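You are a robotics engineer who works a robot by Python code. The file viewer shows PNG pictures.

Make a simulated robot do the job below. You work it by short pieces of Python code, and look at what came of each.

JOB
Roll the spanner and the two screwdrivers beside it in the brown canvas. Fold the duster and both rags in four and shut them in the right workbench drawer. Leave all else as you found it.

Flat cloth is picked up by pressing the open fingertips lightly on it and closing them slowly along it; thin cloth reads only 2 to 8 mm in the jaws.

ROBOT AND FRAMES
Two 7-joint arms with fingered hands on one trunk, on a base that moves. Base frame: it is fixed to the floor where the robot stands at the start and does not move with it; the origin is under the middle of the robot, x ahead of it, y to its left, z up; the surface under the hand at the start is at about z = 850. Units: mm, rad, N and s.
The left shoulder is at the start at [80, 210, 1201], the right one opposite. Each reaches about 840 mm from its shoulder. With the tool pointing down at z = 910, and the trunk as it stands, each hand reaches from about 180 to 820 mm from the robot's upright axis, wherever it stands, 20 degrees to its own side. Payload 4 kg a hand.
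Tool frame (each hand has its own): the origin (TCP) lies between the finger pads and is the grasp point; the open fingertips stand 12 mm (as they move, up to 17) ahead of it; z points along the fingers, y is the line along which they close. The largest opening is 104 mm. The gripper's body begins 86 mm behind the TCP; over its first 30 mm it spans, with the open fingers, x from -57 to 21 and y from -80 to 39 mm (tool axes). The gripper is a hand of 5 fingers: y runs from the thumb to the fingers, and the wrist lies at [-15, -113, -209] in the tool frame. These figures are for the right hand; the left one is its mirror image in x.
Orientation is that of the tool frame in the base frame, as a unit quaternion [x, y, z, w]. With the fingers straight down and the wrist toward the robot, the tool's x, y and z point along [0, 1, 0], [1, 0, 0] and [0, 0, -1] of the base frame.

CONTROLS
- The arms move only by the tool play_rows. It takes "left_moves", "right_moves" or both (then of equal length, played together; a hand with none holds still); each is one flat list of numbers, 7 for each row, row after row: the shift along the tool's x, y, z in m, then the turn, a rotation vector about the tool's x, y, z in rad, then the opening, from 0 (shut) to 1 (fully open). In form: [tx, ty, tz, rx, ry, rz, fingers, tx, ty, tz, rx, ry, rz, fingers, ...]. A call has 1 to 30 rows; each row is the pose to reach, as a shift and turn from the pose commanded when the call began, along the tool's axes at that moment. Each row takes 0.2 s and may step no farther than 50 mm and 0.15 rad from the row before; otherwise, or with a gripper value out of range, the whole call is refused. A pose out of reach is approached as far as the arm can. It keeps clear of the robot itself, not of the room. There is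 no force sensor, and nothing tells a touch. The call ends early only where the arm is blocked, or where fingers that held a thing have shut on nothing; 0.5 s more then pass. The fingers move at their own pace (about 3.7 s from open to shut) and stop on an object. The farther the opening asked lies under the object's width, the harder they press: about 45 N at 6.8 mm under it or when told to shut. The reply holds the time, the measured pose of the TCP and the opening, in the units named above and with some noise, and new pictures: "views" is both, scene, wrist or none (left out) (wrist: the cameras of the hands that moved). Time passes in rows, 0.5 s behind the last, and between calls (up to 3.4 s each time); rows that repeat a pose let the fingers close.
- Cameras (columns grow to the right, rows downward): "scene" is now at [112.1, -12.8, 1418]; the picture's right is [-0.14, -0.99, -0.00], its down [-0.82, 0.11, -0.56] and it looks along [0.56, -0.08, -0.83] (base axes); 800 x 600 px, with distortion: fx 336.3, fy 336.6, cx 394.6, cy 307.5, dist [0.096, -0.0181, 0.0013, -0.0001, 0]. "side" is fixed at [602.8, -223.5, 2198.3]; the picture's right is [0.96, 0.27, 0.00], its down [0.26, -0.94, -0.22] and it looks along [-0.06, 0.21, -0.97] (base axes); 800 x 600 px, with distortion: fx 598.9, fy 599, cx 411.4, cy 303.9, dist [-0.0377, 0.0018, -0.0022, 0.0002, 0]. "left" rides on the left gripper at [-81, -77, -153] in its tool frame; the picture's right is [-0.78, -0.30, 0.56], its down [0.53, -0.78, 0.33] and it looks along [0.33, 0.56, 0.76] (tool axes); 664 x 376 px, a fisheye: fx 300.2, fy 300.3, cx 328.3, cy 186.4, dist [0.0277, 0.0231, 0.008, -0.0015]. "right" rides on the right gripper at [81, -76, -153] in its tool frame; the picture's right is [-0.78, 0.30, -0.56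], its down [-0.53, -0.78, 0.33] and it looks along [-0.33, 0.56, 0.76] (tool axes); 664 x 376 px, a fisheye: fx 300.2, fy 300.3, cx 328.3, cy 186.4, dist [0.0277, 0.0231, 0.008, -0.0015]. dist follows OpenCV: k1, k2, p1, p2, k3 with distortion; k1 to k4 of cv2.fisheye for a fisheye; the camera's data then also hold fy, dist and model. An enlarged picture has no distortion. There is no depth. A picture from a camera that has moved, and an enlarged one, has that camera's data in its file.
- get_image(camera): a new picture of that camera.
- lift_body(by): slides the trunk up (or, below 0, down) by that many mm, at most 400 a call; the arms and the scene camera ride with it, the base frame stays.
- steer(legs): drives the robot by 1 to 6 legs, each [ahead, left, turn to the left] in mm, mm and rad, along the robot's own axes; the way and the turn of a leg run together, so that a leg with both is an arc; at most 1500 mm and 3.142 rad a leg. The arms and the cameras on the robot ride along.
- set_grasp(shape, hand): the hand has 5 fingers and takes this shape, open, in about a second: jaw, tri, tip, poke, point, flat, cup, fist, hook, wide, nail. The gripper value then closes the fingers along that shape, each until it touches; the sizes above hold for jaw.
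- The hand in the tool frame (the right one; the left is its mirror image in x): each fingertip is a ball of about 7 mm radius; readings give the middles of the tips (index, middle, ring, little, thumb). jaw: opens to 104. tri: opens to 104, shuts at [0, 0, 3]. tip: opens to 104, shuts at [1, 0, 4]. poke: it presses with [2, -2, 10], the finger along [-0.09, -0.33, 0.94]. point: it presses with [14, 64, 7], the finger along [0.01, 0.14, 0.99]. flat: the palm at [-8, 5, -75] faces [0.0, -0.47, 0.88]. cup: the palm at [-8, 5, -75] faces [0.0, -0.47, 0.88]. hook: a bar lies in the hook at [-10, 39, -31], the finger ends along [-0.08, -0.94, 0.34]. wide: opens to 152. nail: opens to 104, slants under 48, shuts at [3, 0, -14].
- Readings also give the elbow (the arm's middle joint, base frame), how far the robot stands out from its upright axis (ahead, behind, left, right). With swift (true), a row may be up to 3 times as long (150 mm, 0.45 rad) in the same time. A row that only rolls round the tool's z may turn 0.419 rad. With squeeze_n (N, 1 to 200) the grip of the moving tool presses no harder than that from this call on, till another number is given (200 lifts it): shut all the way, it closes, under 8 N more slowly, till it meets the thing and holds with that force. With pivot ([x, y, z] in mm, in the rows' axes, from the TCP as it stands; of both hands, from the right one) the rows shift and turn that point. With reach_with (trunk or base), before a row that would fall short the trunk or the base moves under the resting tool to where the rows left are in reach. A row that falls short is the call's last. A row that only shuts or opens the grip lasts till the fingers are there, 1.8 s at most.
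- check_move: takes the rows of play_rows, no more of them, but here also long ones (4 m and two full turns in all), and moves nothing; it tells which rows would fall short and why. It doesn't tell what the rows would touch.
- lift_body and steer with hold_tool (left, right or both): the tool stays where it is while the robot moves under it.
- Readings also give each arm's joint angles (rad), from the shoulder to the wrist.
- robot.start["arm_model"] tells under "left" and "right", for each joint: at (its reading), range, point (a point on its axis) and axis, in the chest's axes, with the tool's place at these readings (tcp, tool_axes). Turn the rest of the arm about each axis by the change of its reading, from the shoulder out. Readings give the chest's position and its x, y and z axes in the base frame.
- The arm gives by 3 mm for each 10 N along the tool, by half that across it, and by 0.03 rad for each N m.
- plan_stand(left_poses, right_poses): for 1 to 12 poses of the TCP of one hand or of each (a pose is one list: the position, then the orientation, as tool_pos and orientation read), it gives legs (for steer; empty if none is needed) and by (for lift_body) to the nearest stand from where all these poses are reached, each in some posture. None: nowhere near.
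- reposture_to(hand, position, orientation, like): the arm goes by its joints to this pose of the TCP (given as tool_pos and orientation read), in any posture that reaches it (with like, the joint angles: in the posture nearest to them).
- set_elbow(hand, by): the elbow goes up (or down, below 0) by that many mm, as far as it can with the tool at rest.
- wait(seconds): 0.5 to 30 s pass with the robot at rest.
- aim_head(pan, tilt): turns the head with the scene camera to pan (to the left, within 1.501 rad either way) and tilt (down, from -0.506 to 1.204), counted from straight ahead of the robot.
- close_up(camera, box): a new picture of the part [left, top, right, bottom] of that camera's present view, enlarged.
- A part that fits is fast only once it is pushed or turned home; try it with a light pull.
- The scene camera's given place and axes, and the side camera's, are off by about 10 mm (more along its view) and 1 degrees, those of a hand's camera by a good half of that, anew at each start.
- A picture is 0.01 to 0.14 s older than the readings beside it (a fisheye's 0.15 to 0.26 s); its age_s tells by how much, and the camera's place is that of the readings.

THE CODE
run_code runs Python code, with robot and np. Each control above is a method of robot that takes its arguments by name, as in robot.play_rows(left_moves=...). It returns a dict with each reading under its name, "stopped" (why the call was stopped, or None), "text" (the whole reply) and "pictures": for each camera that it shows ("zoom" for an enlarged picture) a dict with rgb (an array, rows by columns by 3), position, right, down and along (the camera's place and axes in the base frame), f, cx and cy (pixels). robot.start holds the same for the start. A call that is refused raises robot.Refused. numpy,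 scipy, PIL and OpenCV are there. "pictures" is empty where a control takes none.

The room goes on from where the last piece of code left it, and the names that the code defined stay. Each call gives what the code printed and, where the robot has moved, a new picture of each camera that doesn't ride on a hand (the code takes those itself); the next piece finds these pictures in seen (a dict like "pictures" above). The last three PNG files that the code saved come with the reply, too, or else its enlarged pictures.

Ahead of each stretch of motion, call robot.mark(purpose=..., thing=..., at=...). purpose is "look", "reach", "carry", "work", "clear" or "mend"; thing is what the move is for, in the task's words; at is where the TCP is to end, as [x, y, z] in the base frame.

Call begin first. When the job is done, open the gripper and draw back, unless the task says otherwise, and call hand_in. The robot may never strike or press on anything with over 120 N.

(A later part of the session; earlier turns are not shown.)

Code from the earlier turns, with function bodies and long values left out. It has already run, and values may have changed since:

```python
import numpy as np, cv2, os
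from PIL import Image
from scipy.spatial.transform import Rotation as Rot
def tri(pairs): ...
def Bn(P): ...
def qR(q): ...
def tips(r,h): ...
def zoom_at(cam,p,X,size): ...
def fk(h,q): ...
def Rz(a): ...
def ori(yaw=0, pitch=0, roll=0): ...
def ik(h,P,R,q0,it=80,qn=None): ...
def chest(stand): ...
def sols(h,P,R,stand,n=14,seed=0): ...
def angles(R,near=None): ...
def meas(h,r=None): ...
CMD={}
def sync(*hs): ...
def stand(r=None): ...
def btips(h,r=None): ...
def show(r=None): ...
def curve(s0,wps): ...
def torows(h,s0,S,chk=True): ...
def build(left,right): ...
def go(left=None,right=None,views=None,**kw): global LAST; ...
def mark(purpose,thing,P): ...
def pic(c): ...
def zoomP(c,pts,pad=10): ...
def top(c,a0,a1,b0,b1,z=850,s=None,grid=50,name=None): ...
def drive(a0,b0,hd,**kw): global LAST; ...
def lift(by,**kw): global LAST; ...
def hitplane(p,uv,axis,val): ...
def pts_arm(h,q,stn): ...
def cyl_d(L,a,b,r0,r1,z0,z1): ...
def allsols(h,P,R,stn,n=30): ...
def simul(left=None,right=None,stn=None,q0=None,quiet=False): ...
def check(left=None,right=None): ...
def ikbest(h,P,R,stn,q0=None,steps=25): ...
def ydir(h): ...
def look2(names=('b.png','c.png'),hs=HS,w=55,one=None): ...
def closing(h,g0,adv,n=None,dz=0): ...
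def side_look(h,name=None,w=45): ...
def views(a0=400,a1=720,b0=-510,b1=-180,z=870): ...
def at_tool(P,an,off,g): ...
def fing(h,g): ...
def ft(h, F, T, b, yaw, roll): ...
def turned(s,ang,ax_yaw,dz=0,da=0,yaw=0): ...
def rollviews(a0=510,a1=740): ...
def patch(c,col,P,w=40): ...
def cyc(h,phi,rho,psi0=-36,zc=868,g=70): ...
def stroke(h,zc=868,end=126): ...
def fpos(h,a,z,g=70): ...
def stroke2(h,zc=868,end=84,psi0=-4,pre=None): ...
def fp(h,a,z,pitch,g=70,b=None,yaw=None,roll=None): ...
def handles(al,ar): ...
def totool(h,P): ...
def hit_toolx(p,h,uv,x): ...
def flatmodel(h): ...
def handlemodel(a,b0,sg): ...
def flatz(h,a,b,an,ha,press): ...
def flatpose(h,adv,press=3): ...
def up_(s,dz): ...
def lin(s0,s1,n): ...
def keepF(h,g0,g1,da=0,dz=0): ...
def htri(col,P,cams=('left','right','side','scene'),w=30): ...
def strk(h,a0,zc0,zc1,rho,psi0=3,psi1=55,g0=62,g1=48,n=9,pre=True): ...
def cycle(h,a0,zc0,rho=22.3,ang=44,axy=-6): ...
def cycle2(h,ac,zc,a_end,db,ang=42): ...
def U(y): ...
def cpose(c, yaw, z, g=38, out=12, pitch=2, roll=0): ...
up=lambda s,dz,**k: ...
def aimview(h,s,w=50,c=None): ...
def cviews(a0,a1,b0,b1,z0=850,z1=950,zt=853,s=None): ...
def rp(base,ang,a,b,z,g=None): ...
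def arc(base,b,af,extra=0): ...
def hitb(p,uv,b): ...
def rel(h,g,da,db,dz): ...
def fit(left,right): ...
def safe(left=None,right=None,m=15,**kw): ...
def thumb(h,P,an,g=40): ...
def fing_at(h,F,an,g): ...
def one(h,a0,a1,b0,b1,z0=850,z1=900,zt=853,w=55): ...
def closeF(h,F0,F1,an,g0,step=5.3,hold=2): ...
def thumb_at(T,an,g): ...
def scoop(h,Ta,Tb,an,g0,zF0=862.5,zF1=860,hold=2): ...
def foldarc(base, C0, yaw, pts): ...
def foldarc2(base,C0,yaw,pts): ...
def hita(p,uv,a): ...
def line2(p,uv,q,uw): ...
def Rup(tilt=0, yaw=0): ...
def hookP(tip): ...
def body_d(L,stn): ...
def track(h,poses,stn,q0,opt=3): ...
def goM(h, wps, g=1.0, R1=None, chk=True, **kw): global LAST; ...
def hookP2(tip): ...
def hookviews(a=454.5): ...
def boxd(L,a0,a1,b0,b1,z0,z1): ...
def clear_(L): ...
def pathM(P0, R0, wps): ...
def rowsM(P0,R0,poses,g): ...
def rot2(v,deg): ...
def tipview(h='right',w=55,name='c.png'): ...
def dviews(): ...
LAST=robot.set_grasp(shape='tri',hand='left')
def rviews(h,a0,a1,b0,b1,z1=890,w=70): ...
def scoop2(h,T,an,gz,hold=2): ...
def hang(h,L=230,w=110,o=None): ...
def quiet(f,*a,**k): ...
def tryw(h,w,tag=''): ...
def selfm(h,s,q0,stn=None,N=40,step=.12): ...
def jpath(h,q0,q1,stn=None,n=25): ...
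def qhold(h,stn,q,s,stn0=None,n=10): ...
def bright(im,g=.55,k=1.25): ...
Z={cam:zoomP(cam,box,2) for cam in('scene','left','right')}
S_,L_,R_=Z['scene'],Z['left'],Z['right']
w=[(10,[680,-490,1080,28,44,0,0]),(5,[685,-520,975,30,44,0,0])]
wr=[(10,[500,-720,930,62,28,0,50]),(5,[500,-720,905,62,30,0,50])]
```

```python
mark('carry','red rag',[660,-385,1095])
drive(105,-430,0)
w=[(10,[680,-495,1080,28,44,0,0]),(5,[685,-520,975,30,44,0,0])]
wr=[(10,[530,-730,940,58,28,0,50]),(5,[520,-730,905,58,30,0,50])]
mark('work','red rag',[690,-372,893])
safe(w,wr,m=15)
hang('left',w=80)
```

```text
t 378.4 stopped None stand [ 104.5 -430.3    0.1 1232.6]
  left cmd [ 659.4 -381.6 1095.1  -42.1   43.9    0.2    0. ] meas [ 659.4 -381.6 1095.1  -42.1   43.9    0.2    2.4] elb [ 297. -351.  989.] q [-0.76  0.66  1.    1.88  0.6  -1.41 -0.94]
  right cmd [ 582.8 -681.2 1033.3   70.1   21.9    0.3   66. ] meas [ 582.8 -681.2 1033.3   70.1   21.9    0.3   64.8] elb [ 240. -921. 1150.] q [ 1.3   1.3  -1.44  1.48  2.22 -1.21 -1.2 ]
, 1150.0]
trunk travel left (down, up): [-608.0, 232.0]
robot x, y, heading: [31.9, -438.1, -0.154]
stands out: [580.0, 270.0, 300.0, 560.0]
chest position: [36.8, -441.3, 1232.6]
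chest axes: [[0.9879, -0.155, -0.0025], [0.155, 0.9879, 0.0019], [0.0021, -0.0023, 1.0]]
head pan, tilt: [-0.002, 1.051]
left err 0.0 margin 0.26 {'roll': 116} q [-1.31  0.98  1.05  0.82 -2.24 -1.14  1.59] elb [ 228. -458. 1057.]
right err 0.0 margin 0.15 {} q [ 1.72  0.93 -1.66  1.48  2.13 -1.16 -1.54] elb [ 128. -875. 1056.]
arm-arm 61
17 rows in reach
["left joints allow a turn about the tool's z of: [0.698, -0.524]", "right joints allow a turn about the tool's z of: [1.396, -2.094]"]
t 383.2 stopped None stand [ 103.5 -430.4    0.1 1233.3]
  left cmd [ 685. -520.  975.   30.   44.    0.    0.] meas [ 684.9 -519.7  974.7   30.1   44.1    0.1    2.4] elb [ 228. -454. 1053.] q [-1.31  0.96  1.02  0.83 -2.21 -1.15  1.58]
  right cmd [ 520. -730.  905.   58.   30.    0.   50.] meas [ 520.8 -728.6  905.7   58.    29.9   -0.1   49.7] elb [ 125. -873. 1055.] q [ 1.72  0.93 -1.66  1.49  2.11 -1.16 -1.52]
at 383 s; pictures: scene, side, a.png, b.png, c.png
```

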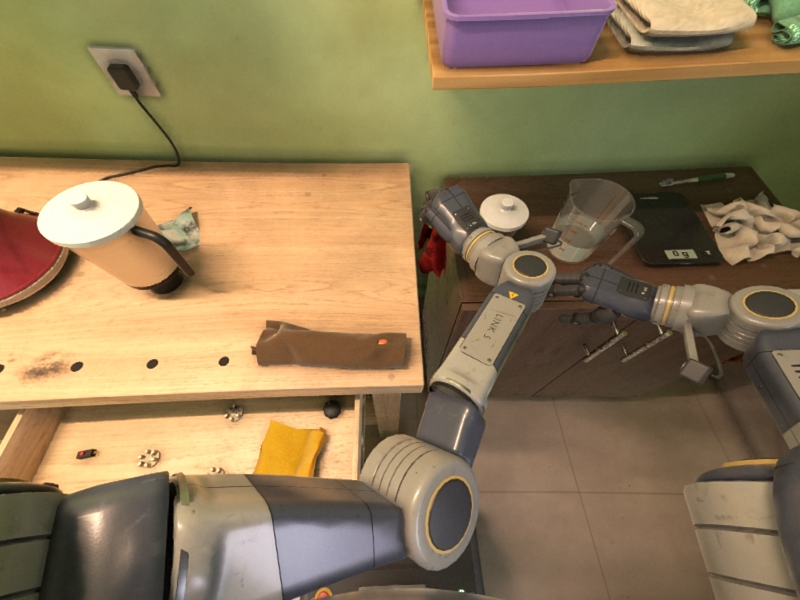

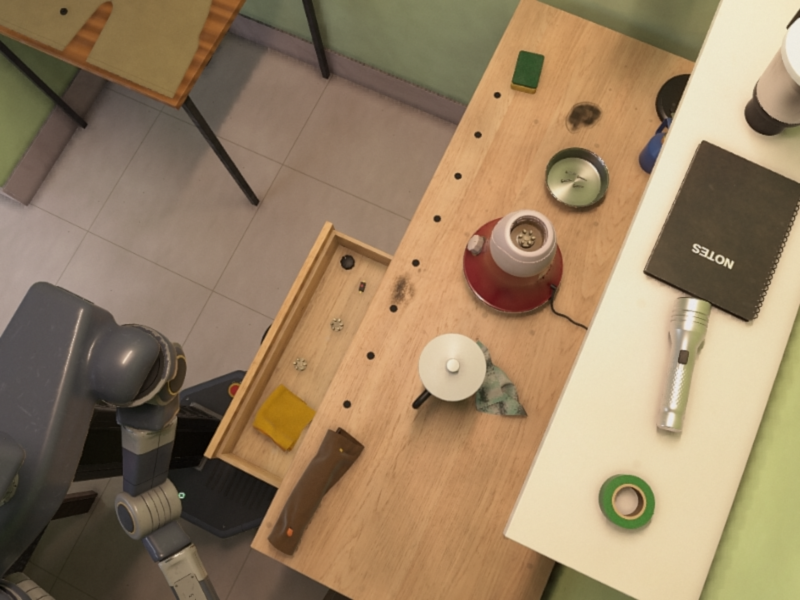

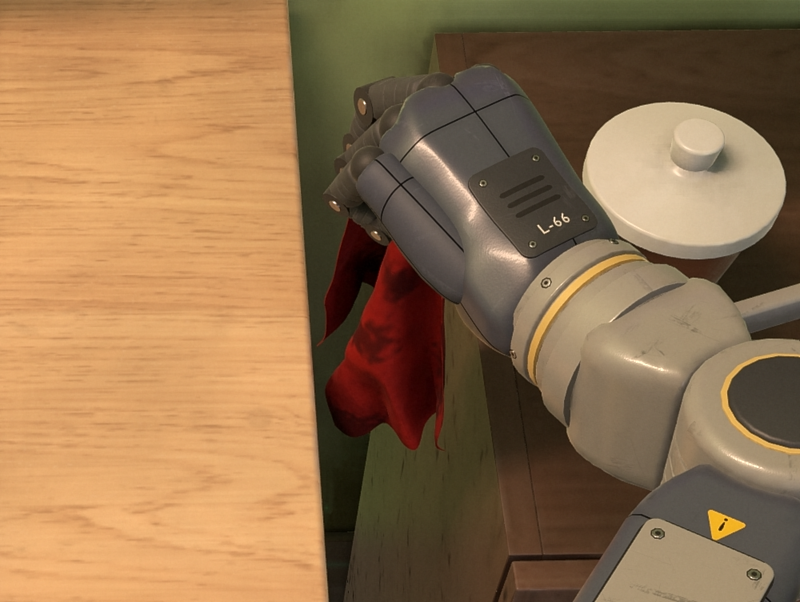

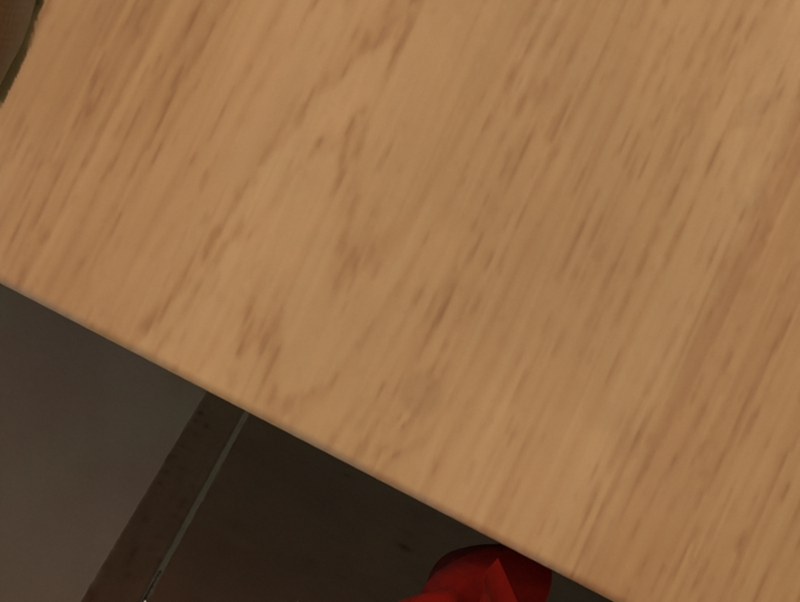

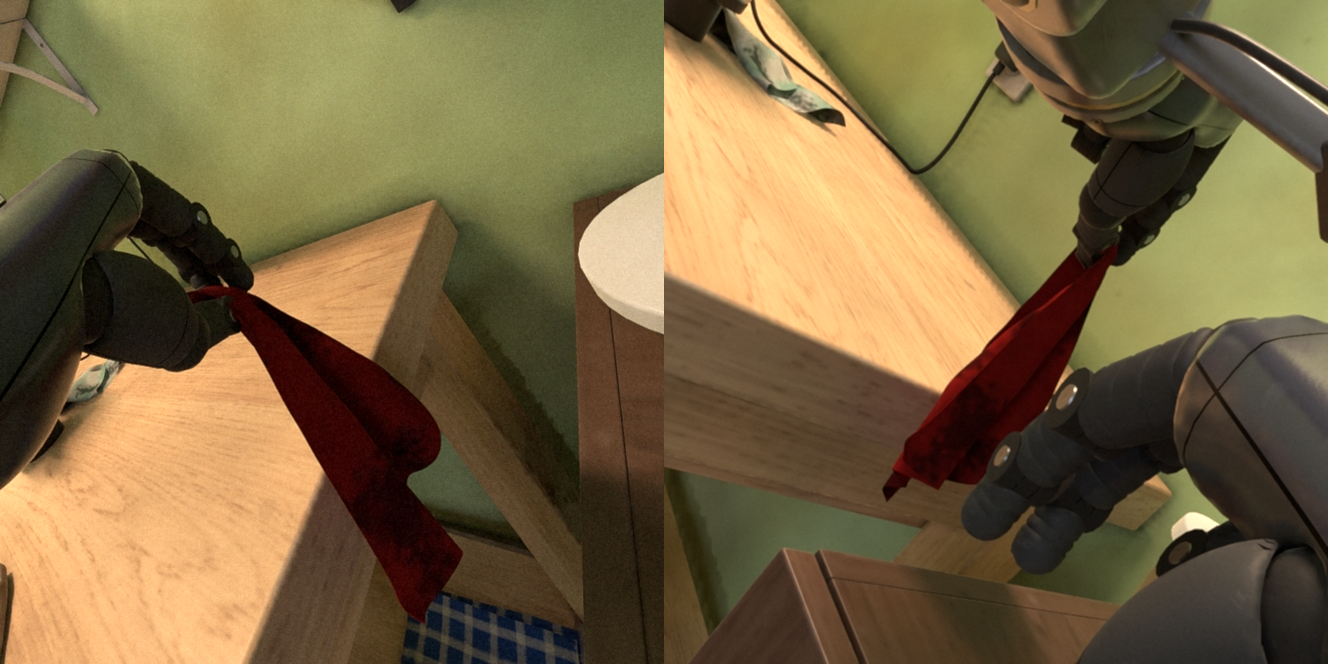

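```python
Drel=np.array([579.4,-264,958.9])-np.array([629.7,-301,1095.6])   # at left yaw -41.7
for yl,PL in ((30,[660,-520,1135]),(45,[650,-500,1135]),(55,[640,-480,1135])):
    D=np.array(PL)+Rz(yl+41.7)@Drel;ny=195+yl+41.7-360
    an=(ny,12,90);R=ori(*an);Q=D+R[:,2]*14+[0,0,14]
    w=[(8,PL+[yl,44,0,0]),(8,PL+[yl,44,0,0]),(4,PL+[yl,44,0,0])]
    wr=[(8,[470,-700,950,10,30,35,40]),(8,list(Q-R[:,2]*60)+list(an)+[30]),(4,list(Q)+list(an)+[26])]
    l,r=fit(w,wr);print(yl,D.round(),np.round(an));simul(l,r);check(l,r)
    print([(x[0],x[1].tolist(),x[2].tolist()) for x in sols('right',Q,R,stand(),n=14)[:2]])
```

```text
30 [ 609. -556.  998.] [-93.  12.  90.]
left err 0.0 margin 0.43 {} q [-1.44  1.19  1.01  1.12 -2.2  -1.12  1.17] elb [ 201. -493. 1111.]
right err 0.362 margin 0.05 {'bench': 73, 'roll': 32} q [ 1.39 -0.3  -1.83  1.52  1.16  1.14 -0.14] elb [ 148. -561.  945.]
arm-arm -3
28 rows right hand would fall short: row 7, 8, 9, 10, 11, 12, 13, 14, 15, 16, 17, 18, 19, 20, 21, 22, 23, 24, 25, 26, 27, 28 (row 7: joint 1, 5 at its end (1 is at the shoulder); short by 10.0 mm and 0.105 rad; the last pose is in reach with the trunk moved by 50.0 mm; with reach_with the robot looks for a place from which the rows are in reach)
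left fingertips at the last pose, as now bent (base frame): [[581.0, -620.0, 1137.0], [574.0, -604.0, 1138.0], [518.0, -609.0, 1179.0], [509.0, -599.0, 1183.0], [569.0, -616.0, 1130.0]]
right fingertips at the last pose, as now bent (base frame): [[528.0, -675.0, 1029.0], [527.0, -678.0, 1011.0], [477.0, -632.0, 987.0], [470.0, -632.0, 975.0], [540.0, -614.0, 1006.0]]
[(0.54, [1.32, -0.47, -1.58, 1.52, 0.92, 0.98, -0.04], [129.0, -511.0, 966.0]), (0.49, [1.38, -0.31, -1.81, 1.52, 1.15, 1.13, -0.14], [146.0, -557.0, 946.0])]
45 [ 610. -548.  998.] [-78.  12.  90.]
left err 0.0 margin 0.53 {} q [-1.33  1.25  0.97  0.89 -2.31 -1.44  1.32] elb [ 233. -496. 1129.]
right err 0.362 margin 0.05 {'bench': 74, 'roll': 39} q [ 1.3   0.1  -2.01  1.67  1.55  1.15 -0.18] elb [ 175. -681.  936.]
arm-arm -2
26 rows right hand would fall short: row 7, 8, 9, 10, 11, 12, 13, 14, 15, 16, 17, 18, 19, 20, 21, 22, 23, 24, 25, 26 (row 7: joint 1, 5 at its end (1 is at the shoulder); short by 10.0 mm and 0.105 rad; the last pose is in reach with the trunk moved by 50.0 mm; with reach_with the robot looks for a place from which the rows are in reach)
left fingertips at the last pose, as now bent (base frame): [[576.0, -596.0, 1137.0], [564.0, -583.0, 1138.0], [512.0, -602.0, 1179.0], [501.0, -595.0, 1183.0], [563.0, -595.0, 1130.0]]
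right fingertips at the last pose, as now bent (base frame): [[538.0, -663.0, 1029.0], [539.0, -666.0, 1011.0], [478.0, -635.0, 987.0], [471.0, -636.0, 975.0], [535.0, -601.0, 1006.0]]
[(0.89, [0.92, -0.27, -1.3, 1.67, 1.17, 0.8, -0.09], [116.0, -584.0, 946.0]), (0.89, [0.88, -0.23, -1.29, 1.67, 1.21, 0.83, -0.11], [120.0, -594.0, 943.0])]
55 [ 609. -534.  998.] [-68.  12.  90.]
left err 0.0 margin 0.38 {} q [-1.26  1.29  0.97  0.77 -2.36 -1.63  1.39] elb [ 253. -495. 1141.]
right err 0.507 margin 0.05 {'bench': 75, 'roll': 51} q [ 1.32  0.26 -2.12  1.74  1.67  1.08 -0.13] elb [ 188. -729.  947.]
arm-arm 8
25 rows right hand would fall short: row 7, 8, 9, 10, 11, 12, 13, 14, 15, 16, 17, 18, 19, 20, 21, 22, 23, 24, 25 (row 7: joint 1, 5 at its end (1 is at the shoulder); short by 11.0 mm and 0.105 rad; the last pose is in reach with the trunk moved by 50.0 mm; with reach_with the robot looks for a place from which the rows are in reach)
left fingertips at the last pose, as now bent (base frame): [[569.0, -573.0, 1137.0], [556.0, -562.0, 1138.0], [507.0, -590.0, 1179.0], [495.0, -585.0, 1183.0], [556.0, -574.0, 1130.0]]
right fingertips at the last pose, as now bent (base frame): [[544.0, -645.0, 1029.0], [545.0, -649.0, 1011.0], [480.0, -628.0, 987.0], [473.0, -631.0, 975.0], [530.0, -585.0, 1006.0]]
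[(0.64, [1.04, -0.52, -1.12, 1.74, 0.55, 0.37, 0.38], [87.0, -514.0, 977.0]), (0.63, [1.04, -0.52, -1.11, 1.74, 0.53, 0.36, 0.4], [87.0, -512.0, 978.0])]
at 383 s; pictures: scene, side
```

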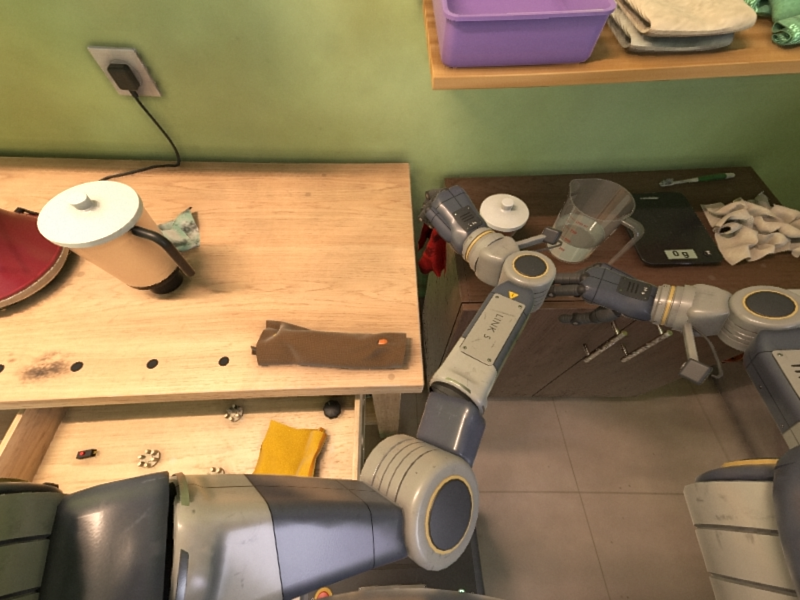

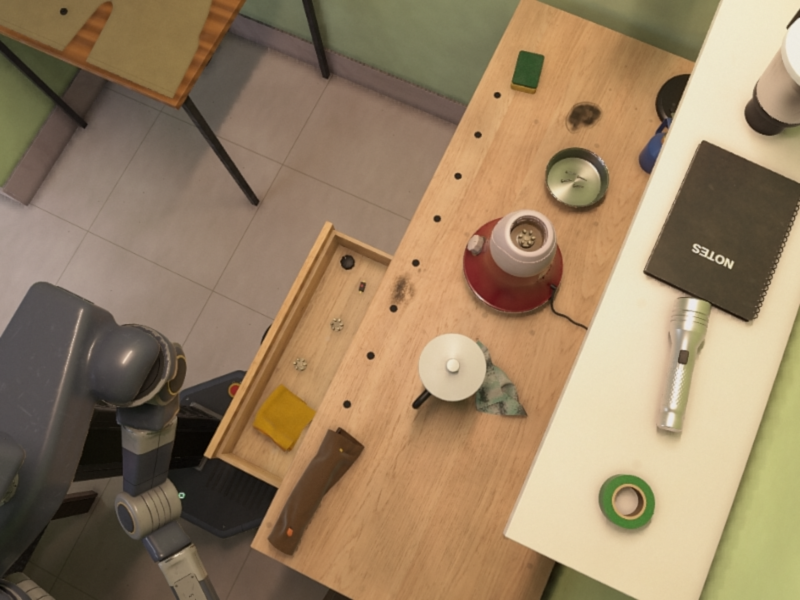

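```python
def jrows(h,q0,q1,s1,n,stn=None,g=None):
    stn=stn or stand();c,Rc=chest(stn);s0=CMD[h];out=[]
    def F(q):
        p,R,_,_=fk(h,q);return Rc@p+c,Rc@R
    p0,R0_=F(q0);p1,R1_=F(q1);d0=s0[:3]-p0;d1=np.array(s1[:3])-p1
    r0=Rot.from_matrix(ori(*s0[3:6])@R0_.T).as_rotvec();r1=Rot.from_matrix(ori(*s1[3:6])@R1_.T).as_rotvec();prev=s0[3]
    for t in (np.arange(1,n+1)/n):
        u=.35*(3*t*t-2*t**3)+.65*t
        p,R=F(q0+(q1-q0)*u);R=Rot.from_rotvec(r0*(1-u)+r1*u).as_matrix()@R;a=angles(R,prev);prev=a[0]
        out.append(list(p+d0*(1-u)+d1*u)+a+[s0[6]+(s1[6]-s0[6])*t])
    return np.array(out)
def aa(ql,qr,stn=None):
    stn=stn or stand();A=pts_arm('left',ql,stn);B=pts_arm('right',qr,stn)
    d=np.linalg.norm(A[:,None,:3]-B[None,:,:3],axis=2)-A[:,None,3]-B[None,:,3];i,j=np.unravel_index(d.argmin(),d.shape);return int(d.min()),int(i),int(j)
qL=np.array(LAST['left_joint angles']);qR_=np.array(LAST['right_joint angles'])
for yl,pl,PL in ((45,44,[660,-500,1150]),(45,34,[660,-500,1150]),(52,38,[660,-490,1150])):
  for ro in (90,105):
    D=np.array(PL)+Rz(yl+41.7)@Drel;ny=195+yl+41.7-360
    an=(ny,12,ro);R=ori(*an);Q=D+R[:,2]*14+[0,0,14];Qp=Q-R[:,2]*45
    q1=sols('right',Qp,R,stand(),n=14);q1=[x for x in q1 if x[1][4]>0]
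    wl=curve(CMD['left'],[(9,PL+[yl,pl,0,0]),(11,PL+[yl,pl,0,0])]);wr=jrows('right',qR_,q1[0][1],list(Qp)+list(an)+[30],20)
    print(yl,pl,ro,q1[0][:2]);simul(wl,wr)
    try: check(wl,wr)
    except Exception as e: print('ERR',e)
```

```text
45 44 90 (0.54, array([ 0.95, -0.61, -1.07,  1.81,  0.67,  0.54,  0.19]))
left err 0.0 margin 0.54 {} q [-1.3   1.29  0.96  0.85 -2.32 -1.44  1.31] elb [ 243. -498. 1140.]
right err 0.0 margin 0.13 {'cup': 46, 'cab': 88, 'bench': 89, 'roll': 64} q [ 1.62  0.2  -2.43  1.81  1.6   1.26 -0.22] elb [ 165. -713.  943.]
arm-arm 56
20 rows in reach
45 44 105 (0.96, array([ 0.15, -0.18, -0.63,  1.61,  0.98,  0.99,  0.36]))
left err 0.0 margin 0.54 {} q [-1.3   1.29  0.96  0.85 -2.32 -1.44  1.31] elb [ 243. -498. 1140.]
right err 0.0 margin 0.05 {'cup': 52, 'cab': 101, 'bench': 32, 'roll': 20} q [-1.81  0.84  2.22  1.61  2.64 -0.78 -1.79] elb [ 111. -418. 1042.]
arm-arm -4
ERR ('step', 'right', np.float64(22.41946913777993), 0.15043072069726454, array([ 723.11, -568.33, 1001.88,  -11.  ,   47.09,   43.92,   41.  ]))
45 34 90 (0.54, array([ 0.95, -0.61, -1.07,  1.81,  0.67,  0.54,  0.19]))
left err 0.0 margin 0.54 {} q [-1.29  1.39  1.02  0.86 -2.24 -1.44  1.23] elb [ 247. -505. 1169.]
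right err 0.0 margin 0.13 {'cup': 46, 'cab': 88, 'bench': 89, 'roll': 64} q [ 1.62  0.2  -2.43  1.81  1.6   1.26 -0.22] elb [ 165. -713.  943.]
arm-arm 48
20 rows in reach
45 34 105 (0.96, array([ 0.15, -0.18, -0.63,  1.61,  0.98,  0.99,  0.36]))
left err 0.0 margin 0.54 {} q [-1.29  1.39  1.02  0.86 -2.24 -1.44  1.23] elb [ 247. -505. 1169.]
right err 0.0 margin 0.05 {'cup': 52, 'cab': 101, 'bench': 32, 'roll': 20} q [-1.81  0.84  2.22  1.61  2.64 -0.78 -1.79] elb [ 111. -418. 1042.]
arm-arm -5
ERR ('step', 'right', np.float64(22.41946913777993), 0.15043072069726454, array([ 723.11, -568.33, 1001.88,  -11.  ,   47.09,   43.92,   41.  ]))
52 38 90 (0.61, array([ 0.88, -0.54, -0.98,  1.85,  0.69,  0.39,  0.25]))
left err 0.0 margin 0.43 {} q [-1.22  1.39  0.99  0.72 -2.31 -1.58  1.34] elb [ 267. -499. 1168.]
right err 0.0 margin 0.07 {'cup': 54, 'cab': 94, 'bench': 96, 'roll': 77} q [ 1.75  0.26 -2.5   1.85  1.62  1.08 -0.18] elb [ 153. -728.  948.]
arm-arm 56
20 rows in reach
52 38 105 (0.93, array([ 0.  , -0.2 , -0.42,  1.64,  0.91,  0.83,  0.49]))
left err 0.0 margin 0.43 {} q [-1.22  1.39  0.99  0.72 -2.31 -1.58  1.34] elb [ 267. -499. 1168.]
right err 0.0 margin 0.05 {'cup': 59, 'cab': 104, 'bench': 39, 'roll': 34} q [-1.82  0.78  2.23  1.64  2.48 -0.73 -1.57] elb [ 113. -430. 1029.]
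arm-arm 17
ERR ('step', 'right', np.float64(22.623487132900685), 0.15254783632294655, array([ 721.15, -557.01, 1018.45,  -10.39,   46.73,   46.85,   41.  ]))
at 383 s; pictures: scene, side
```

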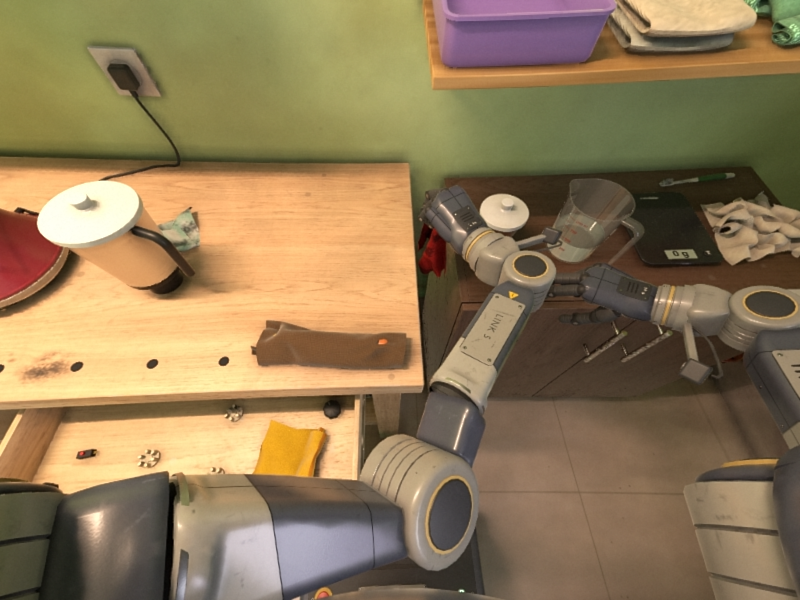

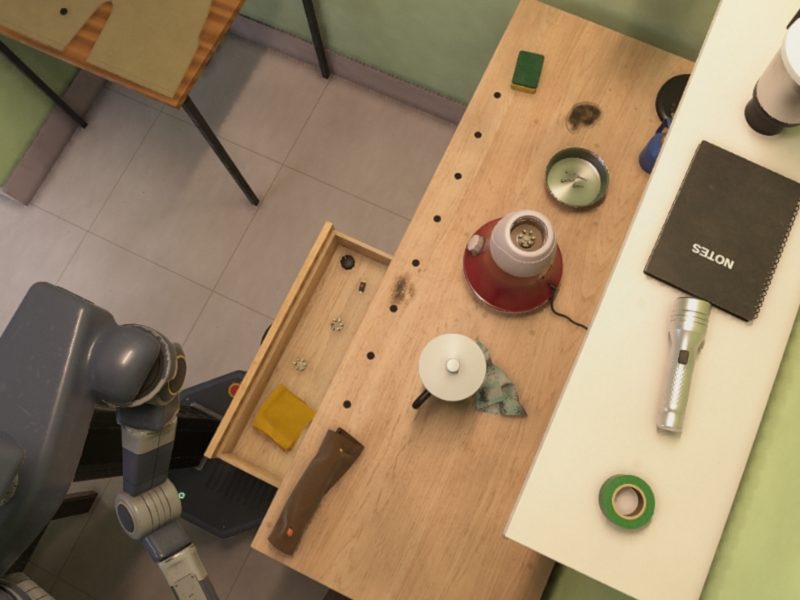

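```python
yl,pl,PL=45,44,[665,-500,1150]
D=np.array(PL)+Rz(yl+41.7)@Drel;ny=195+yl+41.7-360
an=(ny,12,90);R=ori(*an);Q=D+R[:,2]*14+[0,0,14];Qp=Q-R[:,2]*45+R[:,1]*6
wr0=jrows('right',qR_,np.array([0.95,-0.61,-1.07,1.81,0.67,0.54,0.19]),list(Qp)+list(an)+[28],20)
print(wr0[::2].round().tolist())
wl=curve(CMD['left'],[(8,PL+[yl,pl,0,0]),(12,PL+[yl,pl,0,0])])
for k in (.7,.5,.3):
    wr=wr0.copy();t=np.linspace(0,1,21)[1:,None];lin=CMD['right'][:3]*(1-t)+wr0[-1,:3]*t
    wr[:,0]=lin[:,0]+(wr0[:,0]-lin[:,0])*k
    print(k,wr[:,0].max());simul(wl,wr);check(wl,wr)
```

```text
[[538.0, -716.0, 904.0, 55.0, 31.0, 1.0, 49.0], [577.0, -682.0, 905.0, 46.0, 34.0, 4.0, 47.0], [617.0, -644.0, 915.0, 33.0, 38.0, 11.0, 44.0], [652.0, -607.0, 934.0, 16.0, 42.0, 22.0, 42.0], [676.0, -578.0, 957.0, -5.0, 44.0, 37.0, 40.0], [687.0, -560.0, 980.0, -27.0, 41.0, 54.0, 38.0], [683.0, -552.0, 999.0, -45.0, 35.0, 68.0, 36.0], [666.0, -552.0, 1011.0, -58.0, 27.0, 78.0, 34.0], [639.0, -555.0, 1019.0, -68.0, 20.0, 84.0, 31.0], [610.0, -559.0, 1026.0, -76.0, 14.0, 88.0, 29.0]]
0.7 650.4273321919894
left err 0.0 margin 0.54 {} q [-1.28  1.3   0.96  0.83 -2.32 -1.44  1.31] elb [ 247. -497. 1142.]
right err 0.0 margin 0.05 {'cup': 66, 'cab': 93, 'bench': 92, 'roll': 69} q [ 1.77  0.18 -2.52  1.81  1.58  1.19 -0.22] elb [ 157. -704.  941.]
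arm-arm 54
20 rows in reach
0.5 626.190970515149
left err 0.0 margin 0.54 {} q [-1.28  1.3   0.96  0.83 -2.32 -1.44  1.31] elb [ 247. -497. 1142.]
right err 0.006 margin 0.05 {'cup': 84, 'cab': 98, 'bench': 93, 'roll': 69} q [ 1.77  0.18 -2.52  1.81  1.58  1.19 -0.22] elb [ 157. -704.  941.]
arm-arm 54
20 rows in reach
0.3 603.9452974154893
left err 0.0 margin 0.54 {} q [-1.28  1.3   0.96  0.83 -2.32 -1.44  1.31] elb [ 247. -497. 1142.]
right err 0.155 margin 0.05 {'cup': 101, 'cab': 105, 'bench': 93, 'roll': 69} q [ 1.77  0.18 -2.51  1.81  1.58  1.19 -0.22] elb [ 157. -704.  941.]
arm-arm 54
20 rows right hand would fall short: row 10, 11, 12, 13, 14, 15, 16, 17, 18, 19, 20 (row 10: joint 1, 5 at its end (1 is at the shoulder); short by 13.0 mm and 0.122 rad; the last pose is in reach with the trunk moved by 100.0 mm; with reach_with the robot looks for a place from which the rows are in reach)
left fingertips at the last pose, as now bent (base frame): [[590.0, -598.0, 1152.0], [579.0, -585.0, 1153.0], [526.0, -604.0, 1194.0], [515.0, -597.0, 1198.0], [578.0, -598.0, 1145.0]]
right fingertips at the last pose, as now bent (base frame): [[509.0, -673.0, 1045.0], [509.0, -677.0, 1027.0], [448.0, -645.0, 1003.0], [441.0, -647.0, 991.0], [505.0, -611.0, 1023.0]]
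at 383 s; pictures: scene, side
```

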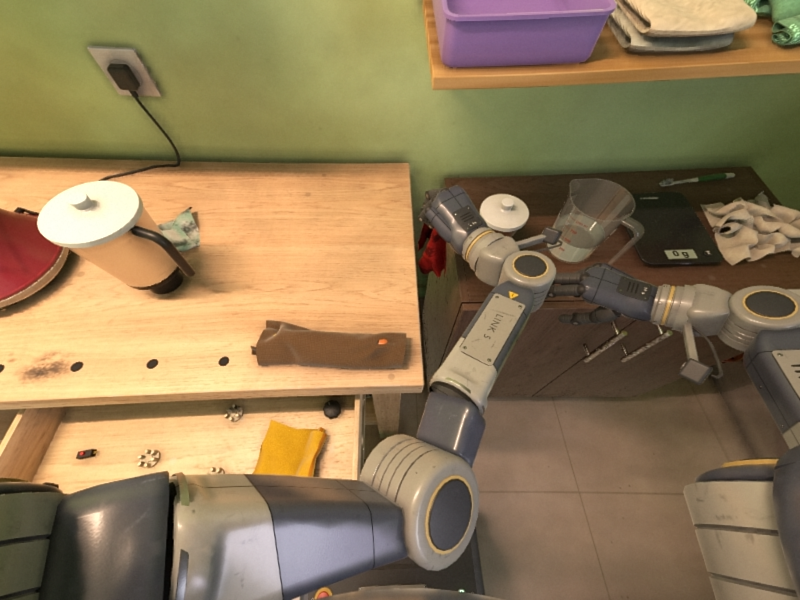

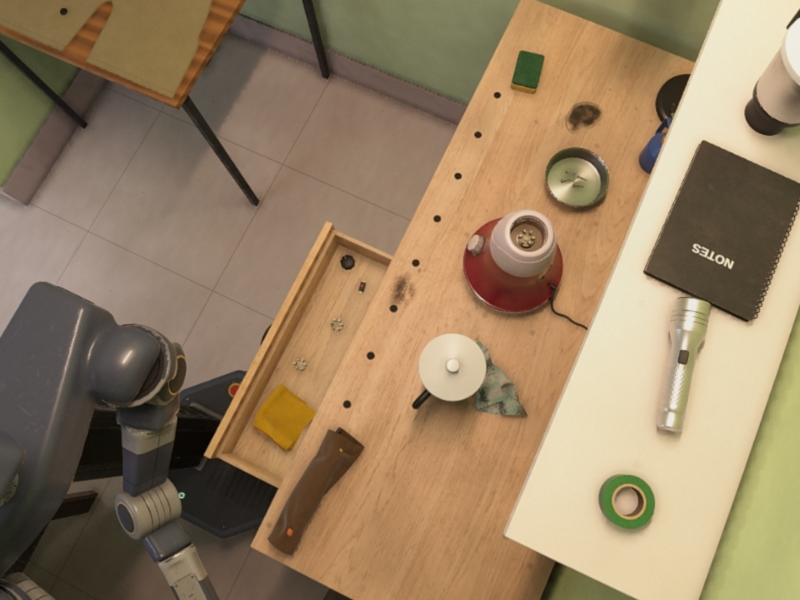

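```python
t=np.linspace(0,1,21)[1:,None];lin=CMD['right'][:3]*(1-t)+wr0[-1,:3]*t
wr=wr0.copy();wr[:,0]=lin[:,0]+(wr0[:,0]-lin[:,0])*.55;wr[:,1]-=22*np.sin(np.pi*t[:,0])
wl=curve(CMD['left'],[(8,[690,-475,1150,42,44,0,0]),(7,[685,-475,1155,45,44,0,0]),(5,PL+[yl,pl,0,0])])
simul(wl,wr);check(wl,wr)
wl2=curve(wl[-1],[(3,PL+[yl,pl,0,0]),(9,[660,-430,1115,5,45,0,0]),(9,[650,-345,1040,-25,48,0,0]),(5,[725,-345,950,-25,48,0,0]),(6,[645,-345,870,-25,42,0,0])])
wr2=curve(wr[-1],[(3,list(Q)+list(an)+[0]),(9,[650,-520,1020,-30,38,48,0]),(9,[650,-475,1040,25,48,0,0]),(5,[725,-475,950,25,48,0,0]),(6,[645,-475,870,25,42,0,0])])
simul(np.vstack([wl,wl2]),np.vstack([wr,wr2]))
try: check(np.vstack([wl,wl2]),np.vstack([wr,wr2]))
except Exception as e: print(e)
```

```text
left err 0.0 margin 0.54 {} q [-1.28  1.3   0.96  0.83 -2.32 -1.44  1.31] elb [ 248. -497. 1142.]
right err 0.0 margin 0.05 {'cup': 74, 'cab': 97, 'bench': 93, 'roll': 69} q [ 1.77  0.18 -2.51  1.81  1.58  1.19 -0.22] elb [ 157. -704.  941.]
arm-arm 51
20 rows right hand would fall short: row 11, 12, 13 (row 11: joint 1 at its end (1 is at the shoulder); short by 8.0 mm and 0.087 rad; the last pose is in reach with the trunk moved by 100.0 mm; with reach_with the robot looks for a place from which the rows are in reach)
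left fingertips at the last pose, as now bent (base frame): [[590.0, -598.0, 1152.0], [579.0, -585.0, 1153.0], [526.0, -604.0, 1194.0], [515.0, -597.0, 1198.0], [578.0, -598.0, 1145.0]]
right fingertips at the last pose, as now bent (base frame): [[509.0, -673.0, 1045.0], [509.0, -677.0, 1027.0], [448.0, -645.0, 1003.0], [441.0, -647.0, 991.0], [505.0, -611.0, 1023.0]]
left err 0.0 margin 0.22 {'jar': 114, 'bench': 33, 'roll': -2, 'dfront': 89, 'dside': 67} q [-1.26 -0.11  1.09  1.6   1.09 -0.32 -1.02] elb [ 152. -186.  936.]
right err 0.0 margin 0.05 {'cup': 74, 'cab': 97, 'bench': 46, 'roll': 17} q [ 1.2   0.44 -1.86  1.58  2.38  0.22 -1.93] elb [ 213. -770.  965.]
arm-arm 6
52 rows right hand would fall short: row 7, 8, 9, 10, 11, 12, 13, 14, 15, 16, 17 (row 7: joint 1 at its end (1 is at the shoulder); short by 20.0 mm and 0.209 rad; another posture of the arm reaches the last pose; with reach_with the robot looks for a place from which the rows are in reach)
left fingertips at the last pose, as now bent (base frame): [[586.0, -450.0, 871.0], [594.0, -436.0, 873.0], [559.0, -393.0, 916.0], [562.0, -380.0, 920.0], [581.0, -438.0, 865.0]]
right fingertips at the last pose, as now bent (base frame): [[588.0, -551.0, 889.0], [593.0, -569.0, 889.0], [532.0, -603.0, 907.0], [530.0, -616.0, 912.0], [544.0, -574.0, 847.0]]
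at 383 s; pictures: scene, side
```

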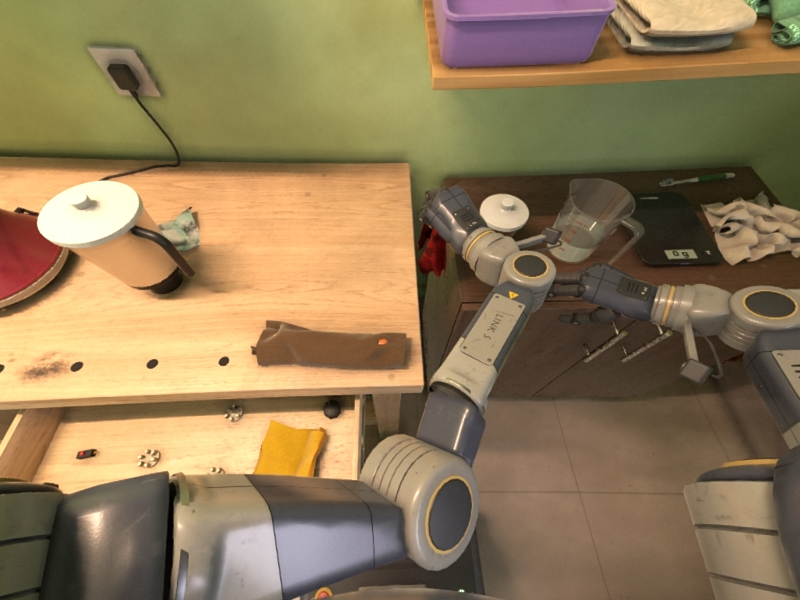

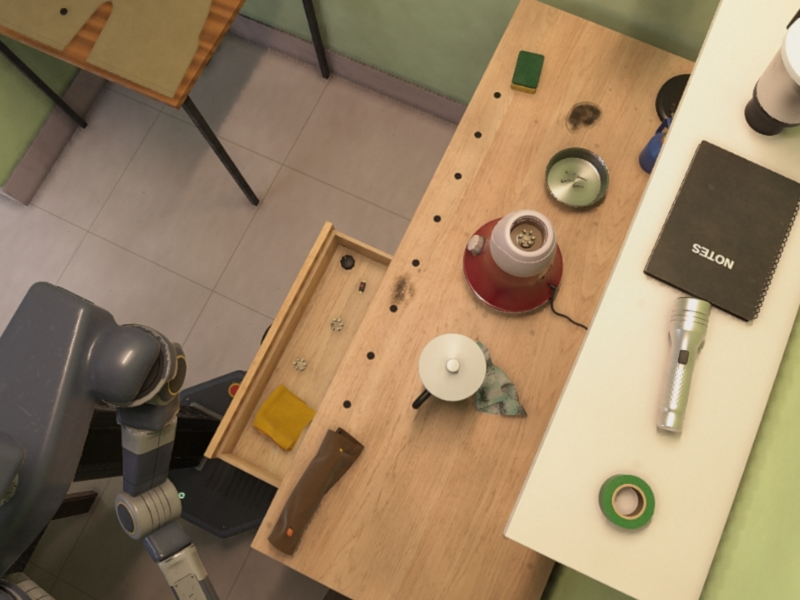

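```python
sm=selfm('right',CMD['right'],qR_)
for q,e in sm[::3]: print(q.round(2),e.round())
for q,e in sm[::3]:
    if e[2]<1040 and q[0]<1.7:
        c,s=quiet(simul,wl,wr,q0={'right':q});print(e.round(),s.split('\n')[1][:150],s.split('\n')[2])
```

```text
[ 1.58  1.34 -2.08  1.47  2.81 -0.89 -1.93] [ 163. -933. 1175.]
[ 1.63  1.22 -1.96  1.47  2.58 -0.95 -1.78] [ 145. -922. 1139.]
[ 1.68  1.08 -1.81  1.47  2.34 -1.04 -1.64] [ 132. -902. 1097.]
[ 1.71  0.92 -1.65  1.47  2.12 -1.17 -1.54] [ 128. -874. 1055.]
[ 1.71  0.76 -1.47  1.47  1.91 -1.32 -1.46] [ 133. -840. 1016.]
[ 1.66  0.61 -1.26  1.47  1.73 -1.47 -1.42] [ 148. -803.  984.]
[ 1.55  0.48 -1.01  1.47  1.58 -1.6  -1.41] [ 167. -770.  964.]
[ 1.39  0.4  -0.75  1.47  1.46 -1.71 -1.42] [ 187. -743.  952.]
[ 1.2   0.35 -0.48  1.47  1.36 -1.8  -1.43] [ 205. -723.  946.]
[ 1.    0.33 -0.2   1.47  1.28 -1.87 -1.45] [ 221. -707.  944.]
[ 0.79  0.32  0.07  1.47  1.2  -1.93 -1.47] [ 237. -692.  943.]
[ 148. -803.  984.] right err 0.0 margin 0.05 {'cup': 74, 'cab': 97, 'bench': 93, 'roll': 69} q [ 1.41 -1.1  -0.89  1.81  2.29 -0.57 -1.76] elb [ 123. -371. 1109.] arm-arm -36
[ 167. -770.  964.] right err 0.0 margin 0.05 {'cup': 74, 'cab': 97, 'bench': 93, 'roll': 69} q [ 1.41 -1.1  -0.89  1.81  2.29 -0.57 -1.76] elb [ 123. -371. 1109.] arm-arm -28
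[ 187. -743.  952.] right err 0.0 margin 0.05 {'cup': 74, 'cab': 97, 'bench': 93, 'roll': 69} q [ 1.41 -1.1  -0.89  1.81  2.29 -0.57 -1.76] elb [ 123. -371. 1109.] arm-arm -21
[ 205. -723.  946.] right err 0.0 margin 0.05 {'cup': 74, 'cab': 97, 'bench': 93, 'roll': 69} q [ 1.41 -1.1  -0.89  1.81  2.29 -0.57 -1.76] elb [ 123. -371. 1109.] arm-arm -15
[ 221. -707.  944.] right err 0.0 margin 0.05 {'cup': 74, 'cab': 97, 'bench': 93, 'roll': 69} q [ 1.41 -1.1  -0.89  1.81  2.29 -0.57 -1.76] elb [ 123. -371. 1109.] arm-arm -14
[ 237. -692.  943.] right err 0.0 margin 0.06 {'cup': 74, 'cab': 97, 'bench': 93, 'roll': 69} q [ 1.41 -1.1  -0.89  1.81  2.3  -0.57 -1.77] elb [ 122. -372. 1107.] arm-arm -13
at 383 s; pictures: none, as the robot has not moved
```

```python
wr=wr0.copy();wr[:,0]=lin[:,0]+(wr0[:,0]-lin[:,0])*.65
wl=curve(CMD['left'],[(8,[690,-465,1155,42,44,0,0]),(7,[688,-465,1160,45,44,0,0]),(5,PL+[yl,pl,0,0])])
simul(wl,wr);check(wl,wr)
wl2=curve(wl[-1],[(3,PL+[yl,pl,0,0]),(9,[690,-420,1115,5,45,0,0]),(9,[690,-345,1040,-28,42,0,0]),(5,[745,-345,950,-28,42,0,0]),(6,[670,-345,868,-28,33,0,0])])
wr2=curve(wr[-1],[(3,list(Q)+list(an)+[0]),(9,[680,-510,1030,-30,38,48,0]),(9,[690,-475,1040,30,42,0,0]),(5,[745,-475,950,30,42,0,0]),(6,[670,-475,868,30,33,0,0])])
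simul(np.vstack([wl,wl2]),np.vstack([wr,wr2]))
try: check(np.vstack([wl,wl2]),np.vstack([wr,wr2]))
except Exception as e: print(e)
```

```text
left err 0.0 margin 0.54 {} q [-1.28  1.3   0.96  0.83 -2.32 -1.44  1.31] elb [ 248. -497. 1142.]
right err 0.0 margin 0.05 {'cup': 70, 'cab': 94, 'bench': 92, 'roll': 69} q [ 1.77  0.18 -2.52  1.81  1.58  1.19 -0.22] elb [ 157. -704.  941.]
arm-arm 54
20 rows in reach
left err 0.0 margin 0.32 {'jar': 96, 'bench': 47, 'roll': 25, 'dfront': 94, 'dside': 69} q [-1.06  0.26  1.23  1.55  0.73 -0.77 -1.07] elb [ 200. -290.  942.]
right err 0.381 margin 0.05 {'cup': 70, 'cab': 94, 'bench': 31, 'roll': 2, 'dside': 99} q [ 1.82 -0.04 -2.21  1.56  2.81  0.31 -2.95] elb [ 166. -635.  934.]
arm-arm 13
52 rows in reach
at 383 s; pictures: scene, side
```

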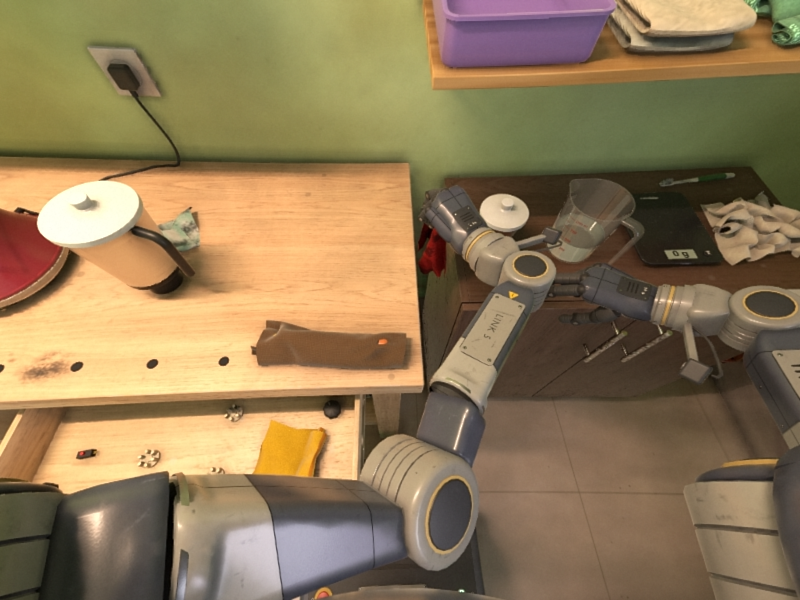

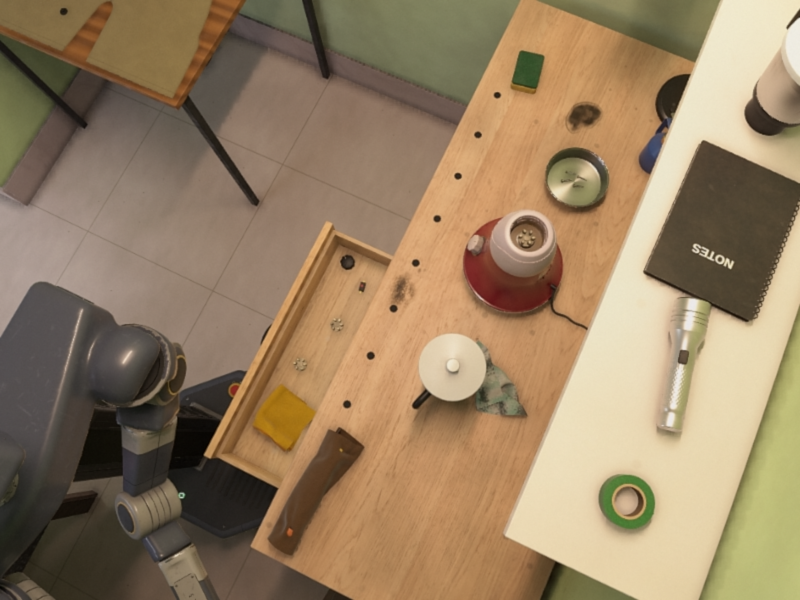

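```python
mark('reach','red rag',Q)
safe(wl,wr,m=15)
def cornerviews(D,w=45):
    box=[np.array(D)+[i,j,k] for i in(-w,w) for j in(-w,w) for k in(-w,w)];out=[]
    for cam,n in zip(('scene','left','right'),'abc'):
        z=zoomP(cam,box,2);Z[cam]=z;Image.fromarray(bright(z['rgb'],.6,1.15)).save(n+'.png')
cornerviews(D+[10,10,10],60)
print(btips('right').round(1),D)
```

```text
left err 0.0 margin 0.54 {} q [-1.28  1.3   0.96  0.83 -2.32 -1.44  1.31] elb [ 248. -497. 1142.]
right err 0.0 margin 0.05 {'cup': 70, 'cab': 94, 'bench': 92, 'roll': 69} q [ 1.77  0.18 -2.52  1.81  1.58  1.19 -0.22] elb [ 157. -704.  941.]
arm-arm 54
20 rows in reach
["left joints allow a turn about the tool's z of: [1.047, -0.524]", "right joints allow a turn about the tool's z of: [1.047, -4.014]"]
t 387.8 stopped None stand [ 103.7 -429.4    0.1 1232.5]
  left cmd [ 665. -500. 1150.   45.   44.    0.    0.] meas [ 664.9 -499.4 1150.    44.9   44.     0.4    2.4] elb [ 247. -496. 1140.] q [-1.28  1.3   0.95  0.84 -2.31 -1.44  1.3 ]
  right cmd [ 596.  -560.1 1028.5  -78.3   12.    90.    28. ] meas [ 596.7 -558.6 1029.7  -78.5   11.8   90.3   26.7] elb [ 176. -719.  943.] q [ 1.44  0.23 -2.27  1.82  1.64  1.28 -0.22]
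[[ 604.  -576.6 1043. ]
 [ 605.  -580.5 1025.2]
 [ 542.7 -568.2 1003.5]
 [ 535.1 -570.8  991.8]
 [ 594.8 -537.1 1026. ]] [ 625.17 -548.09 1013.3 ]
at 389 s; pictures: scene, side, a.png, b.png, c.png
```

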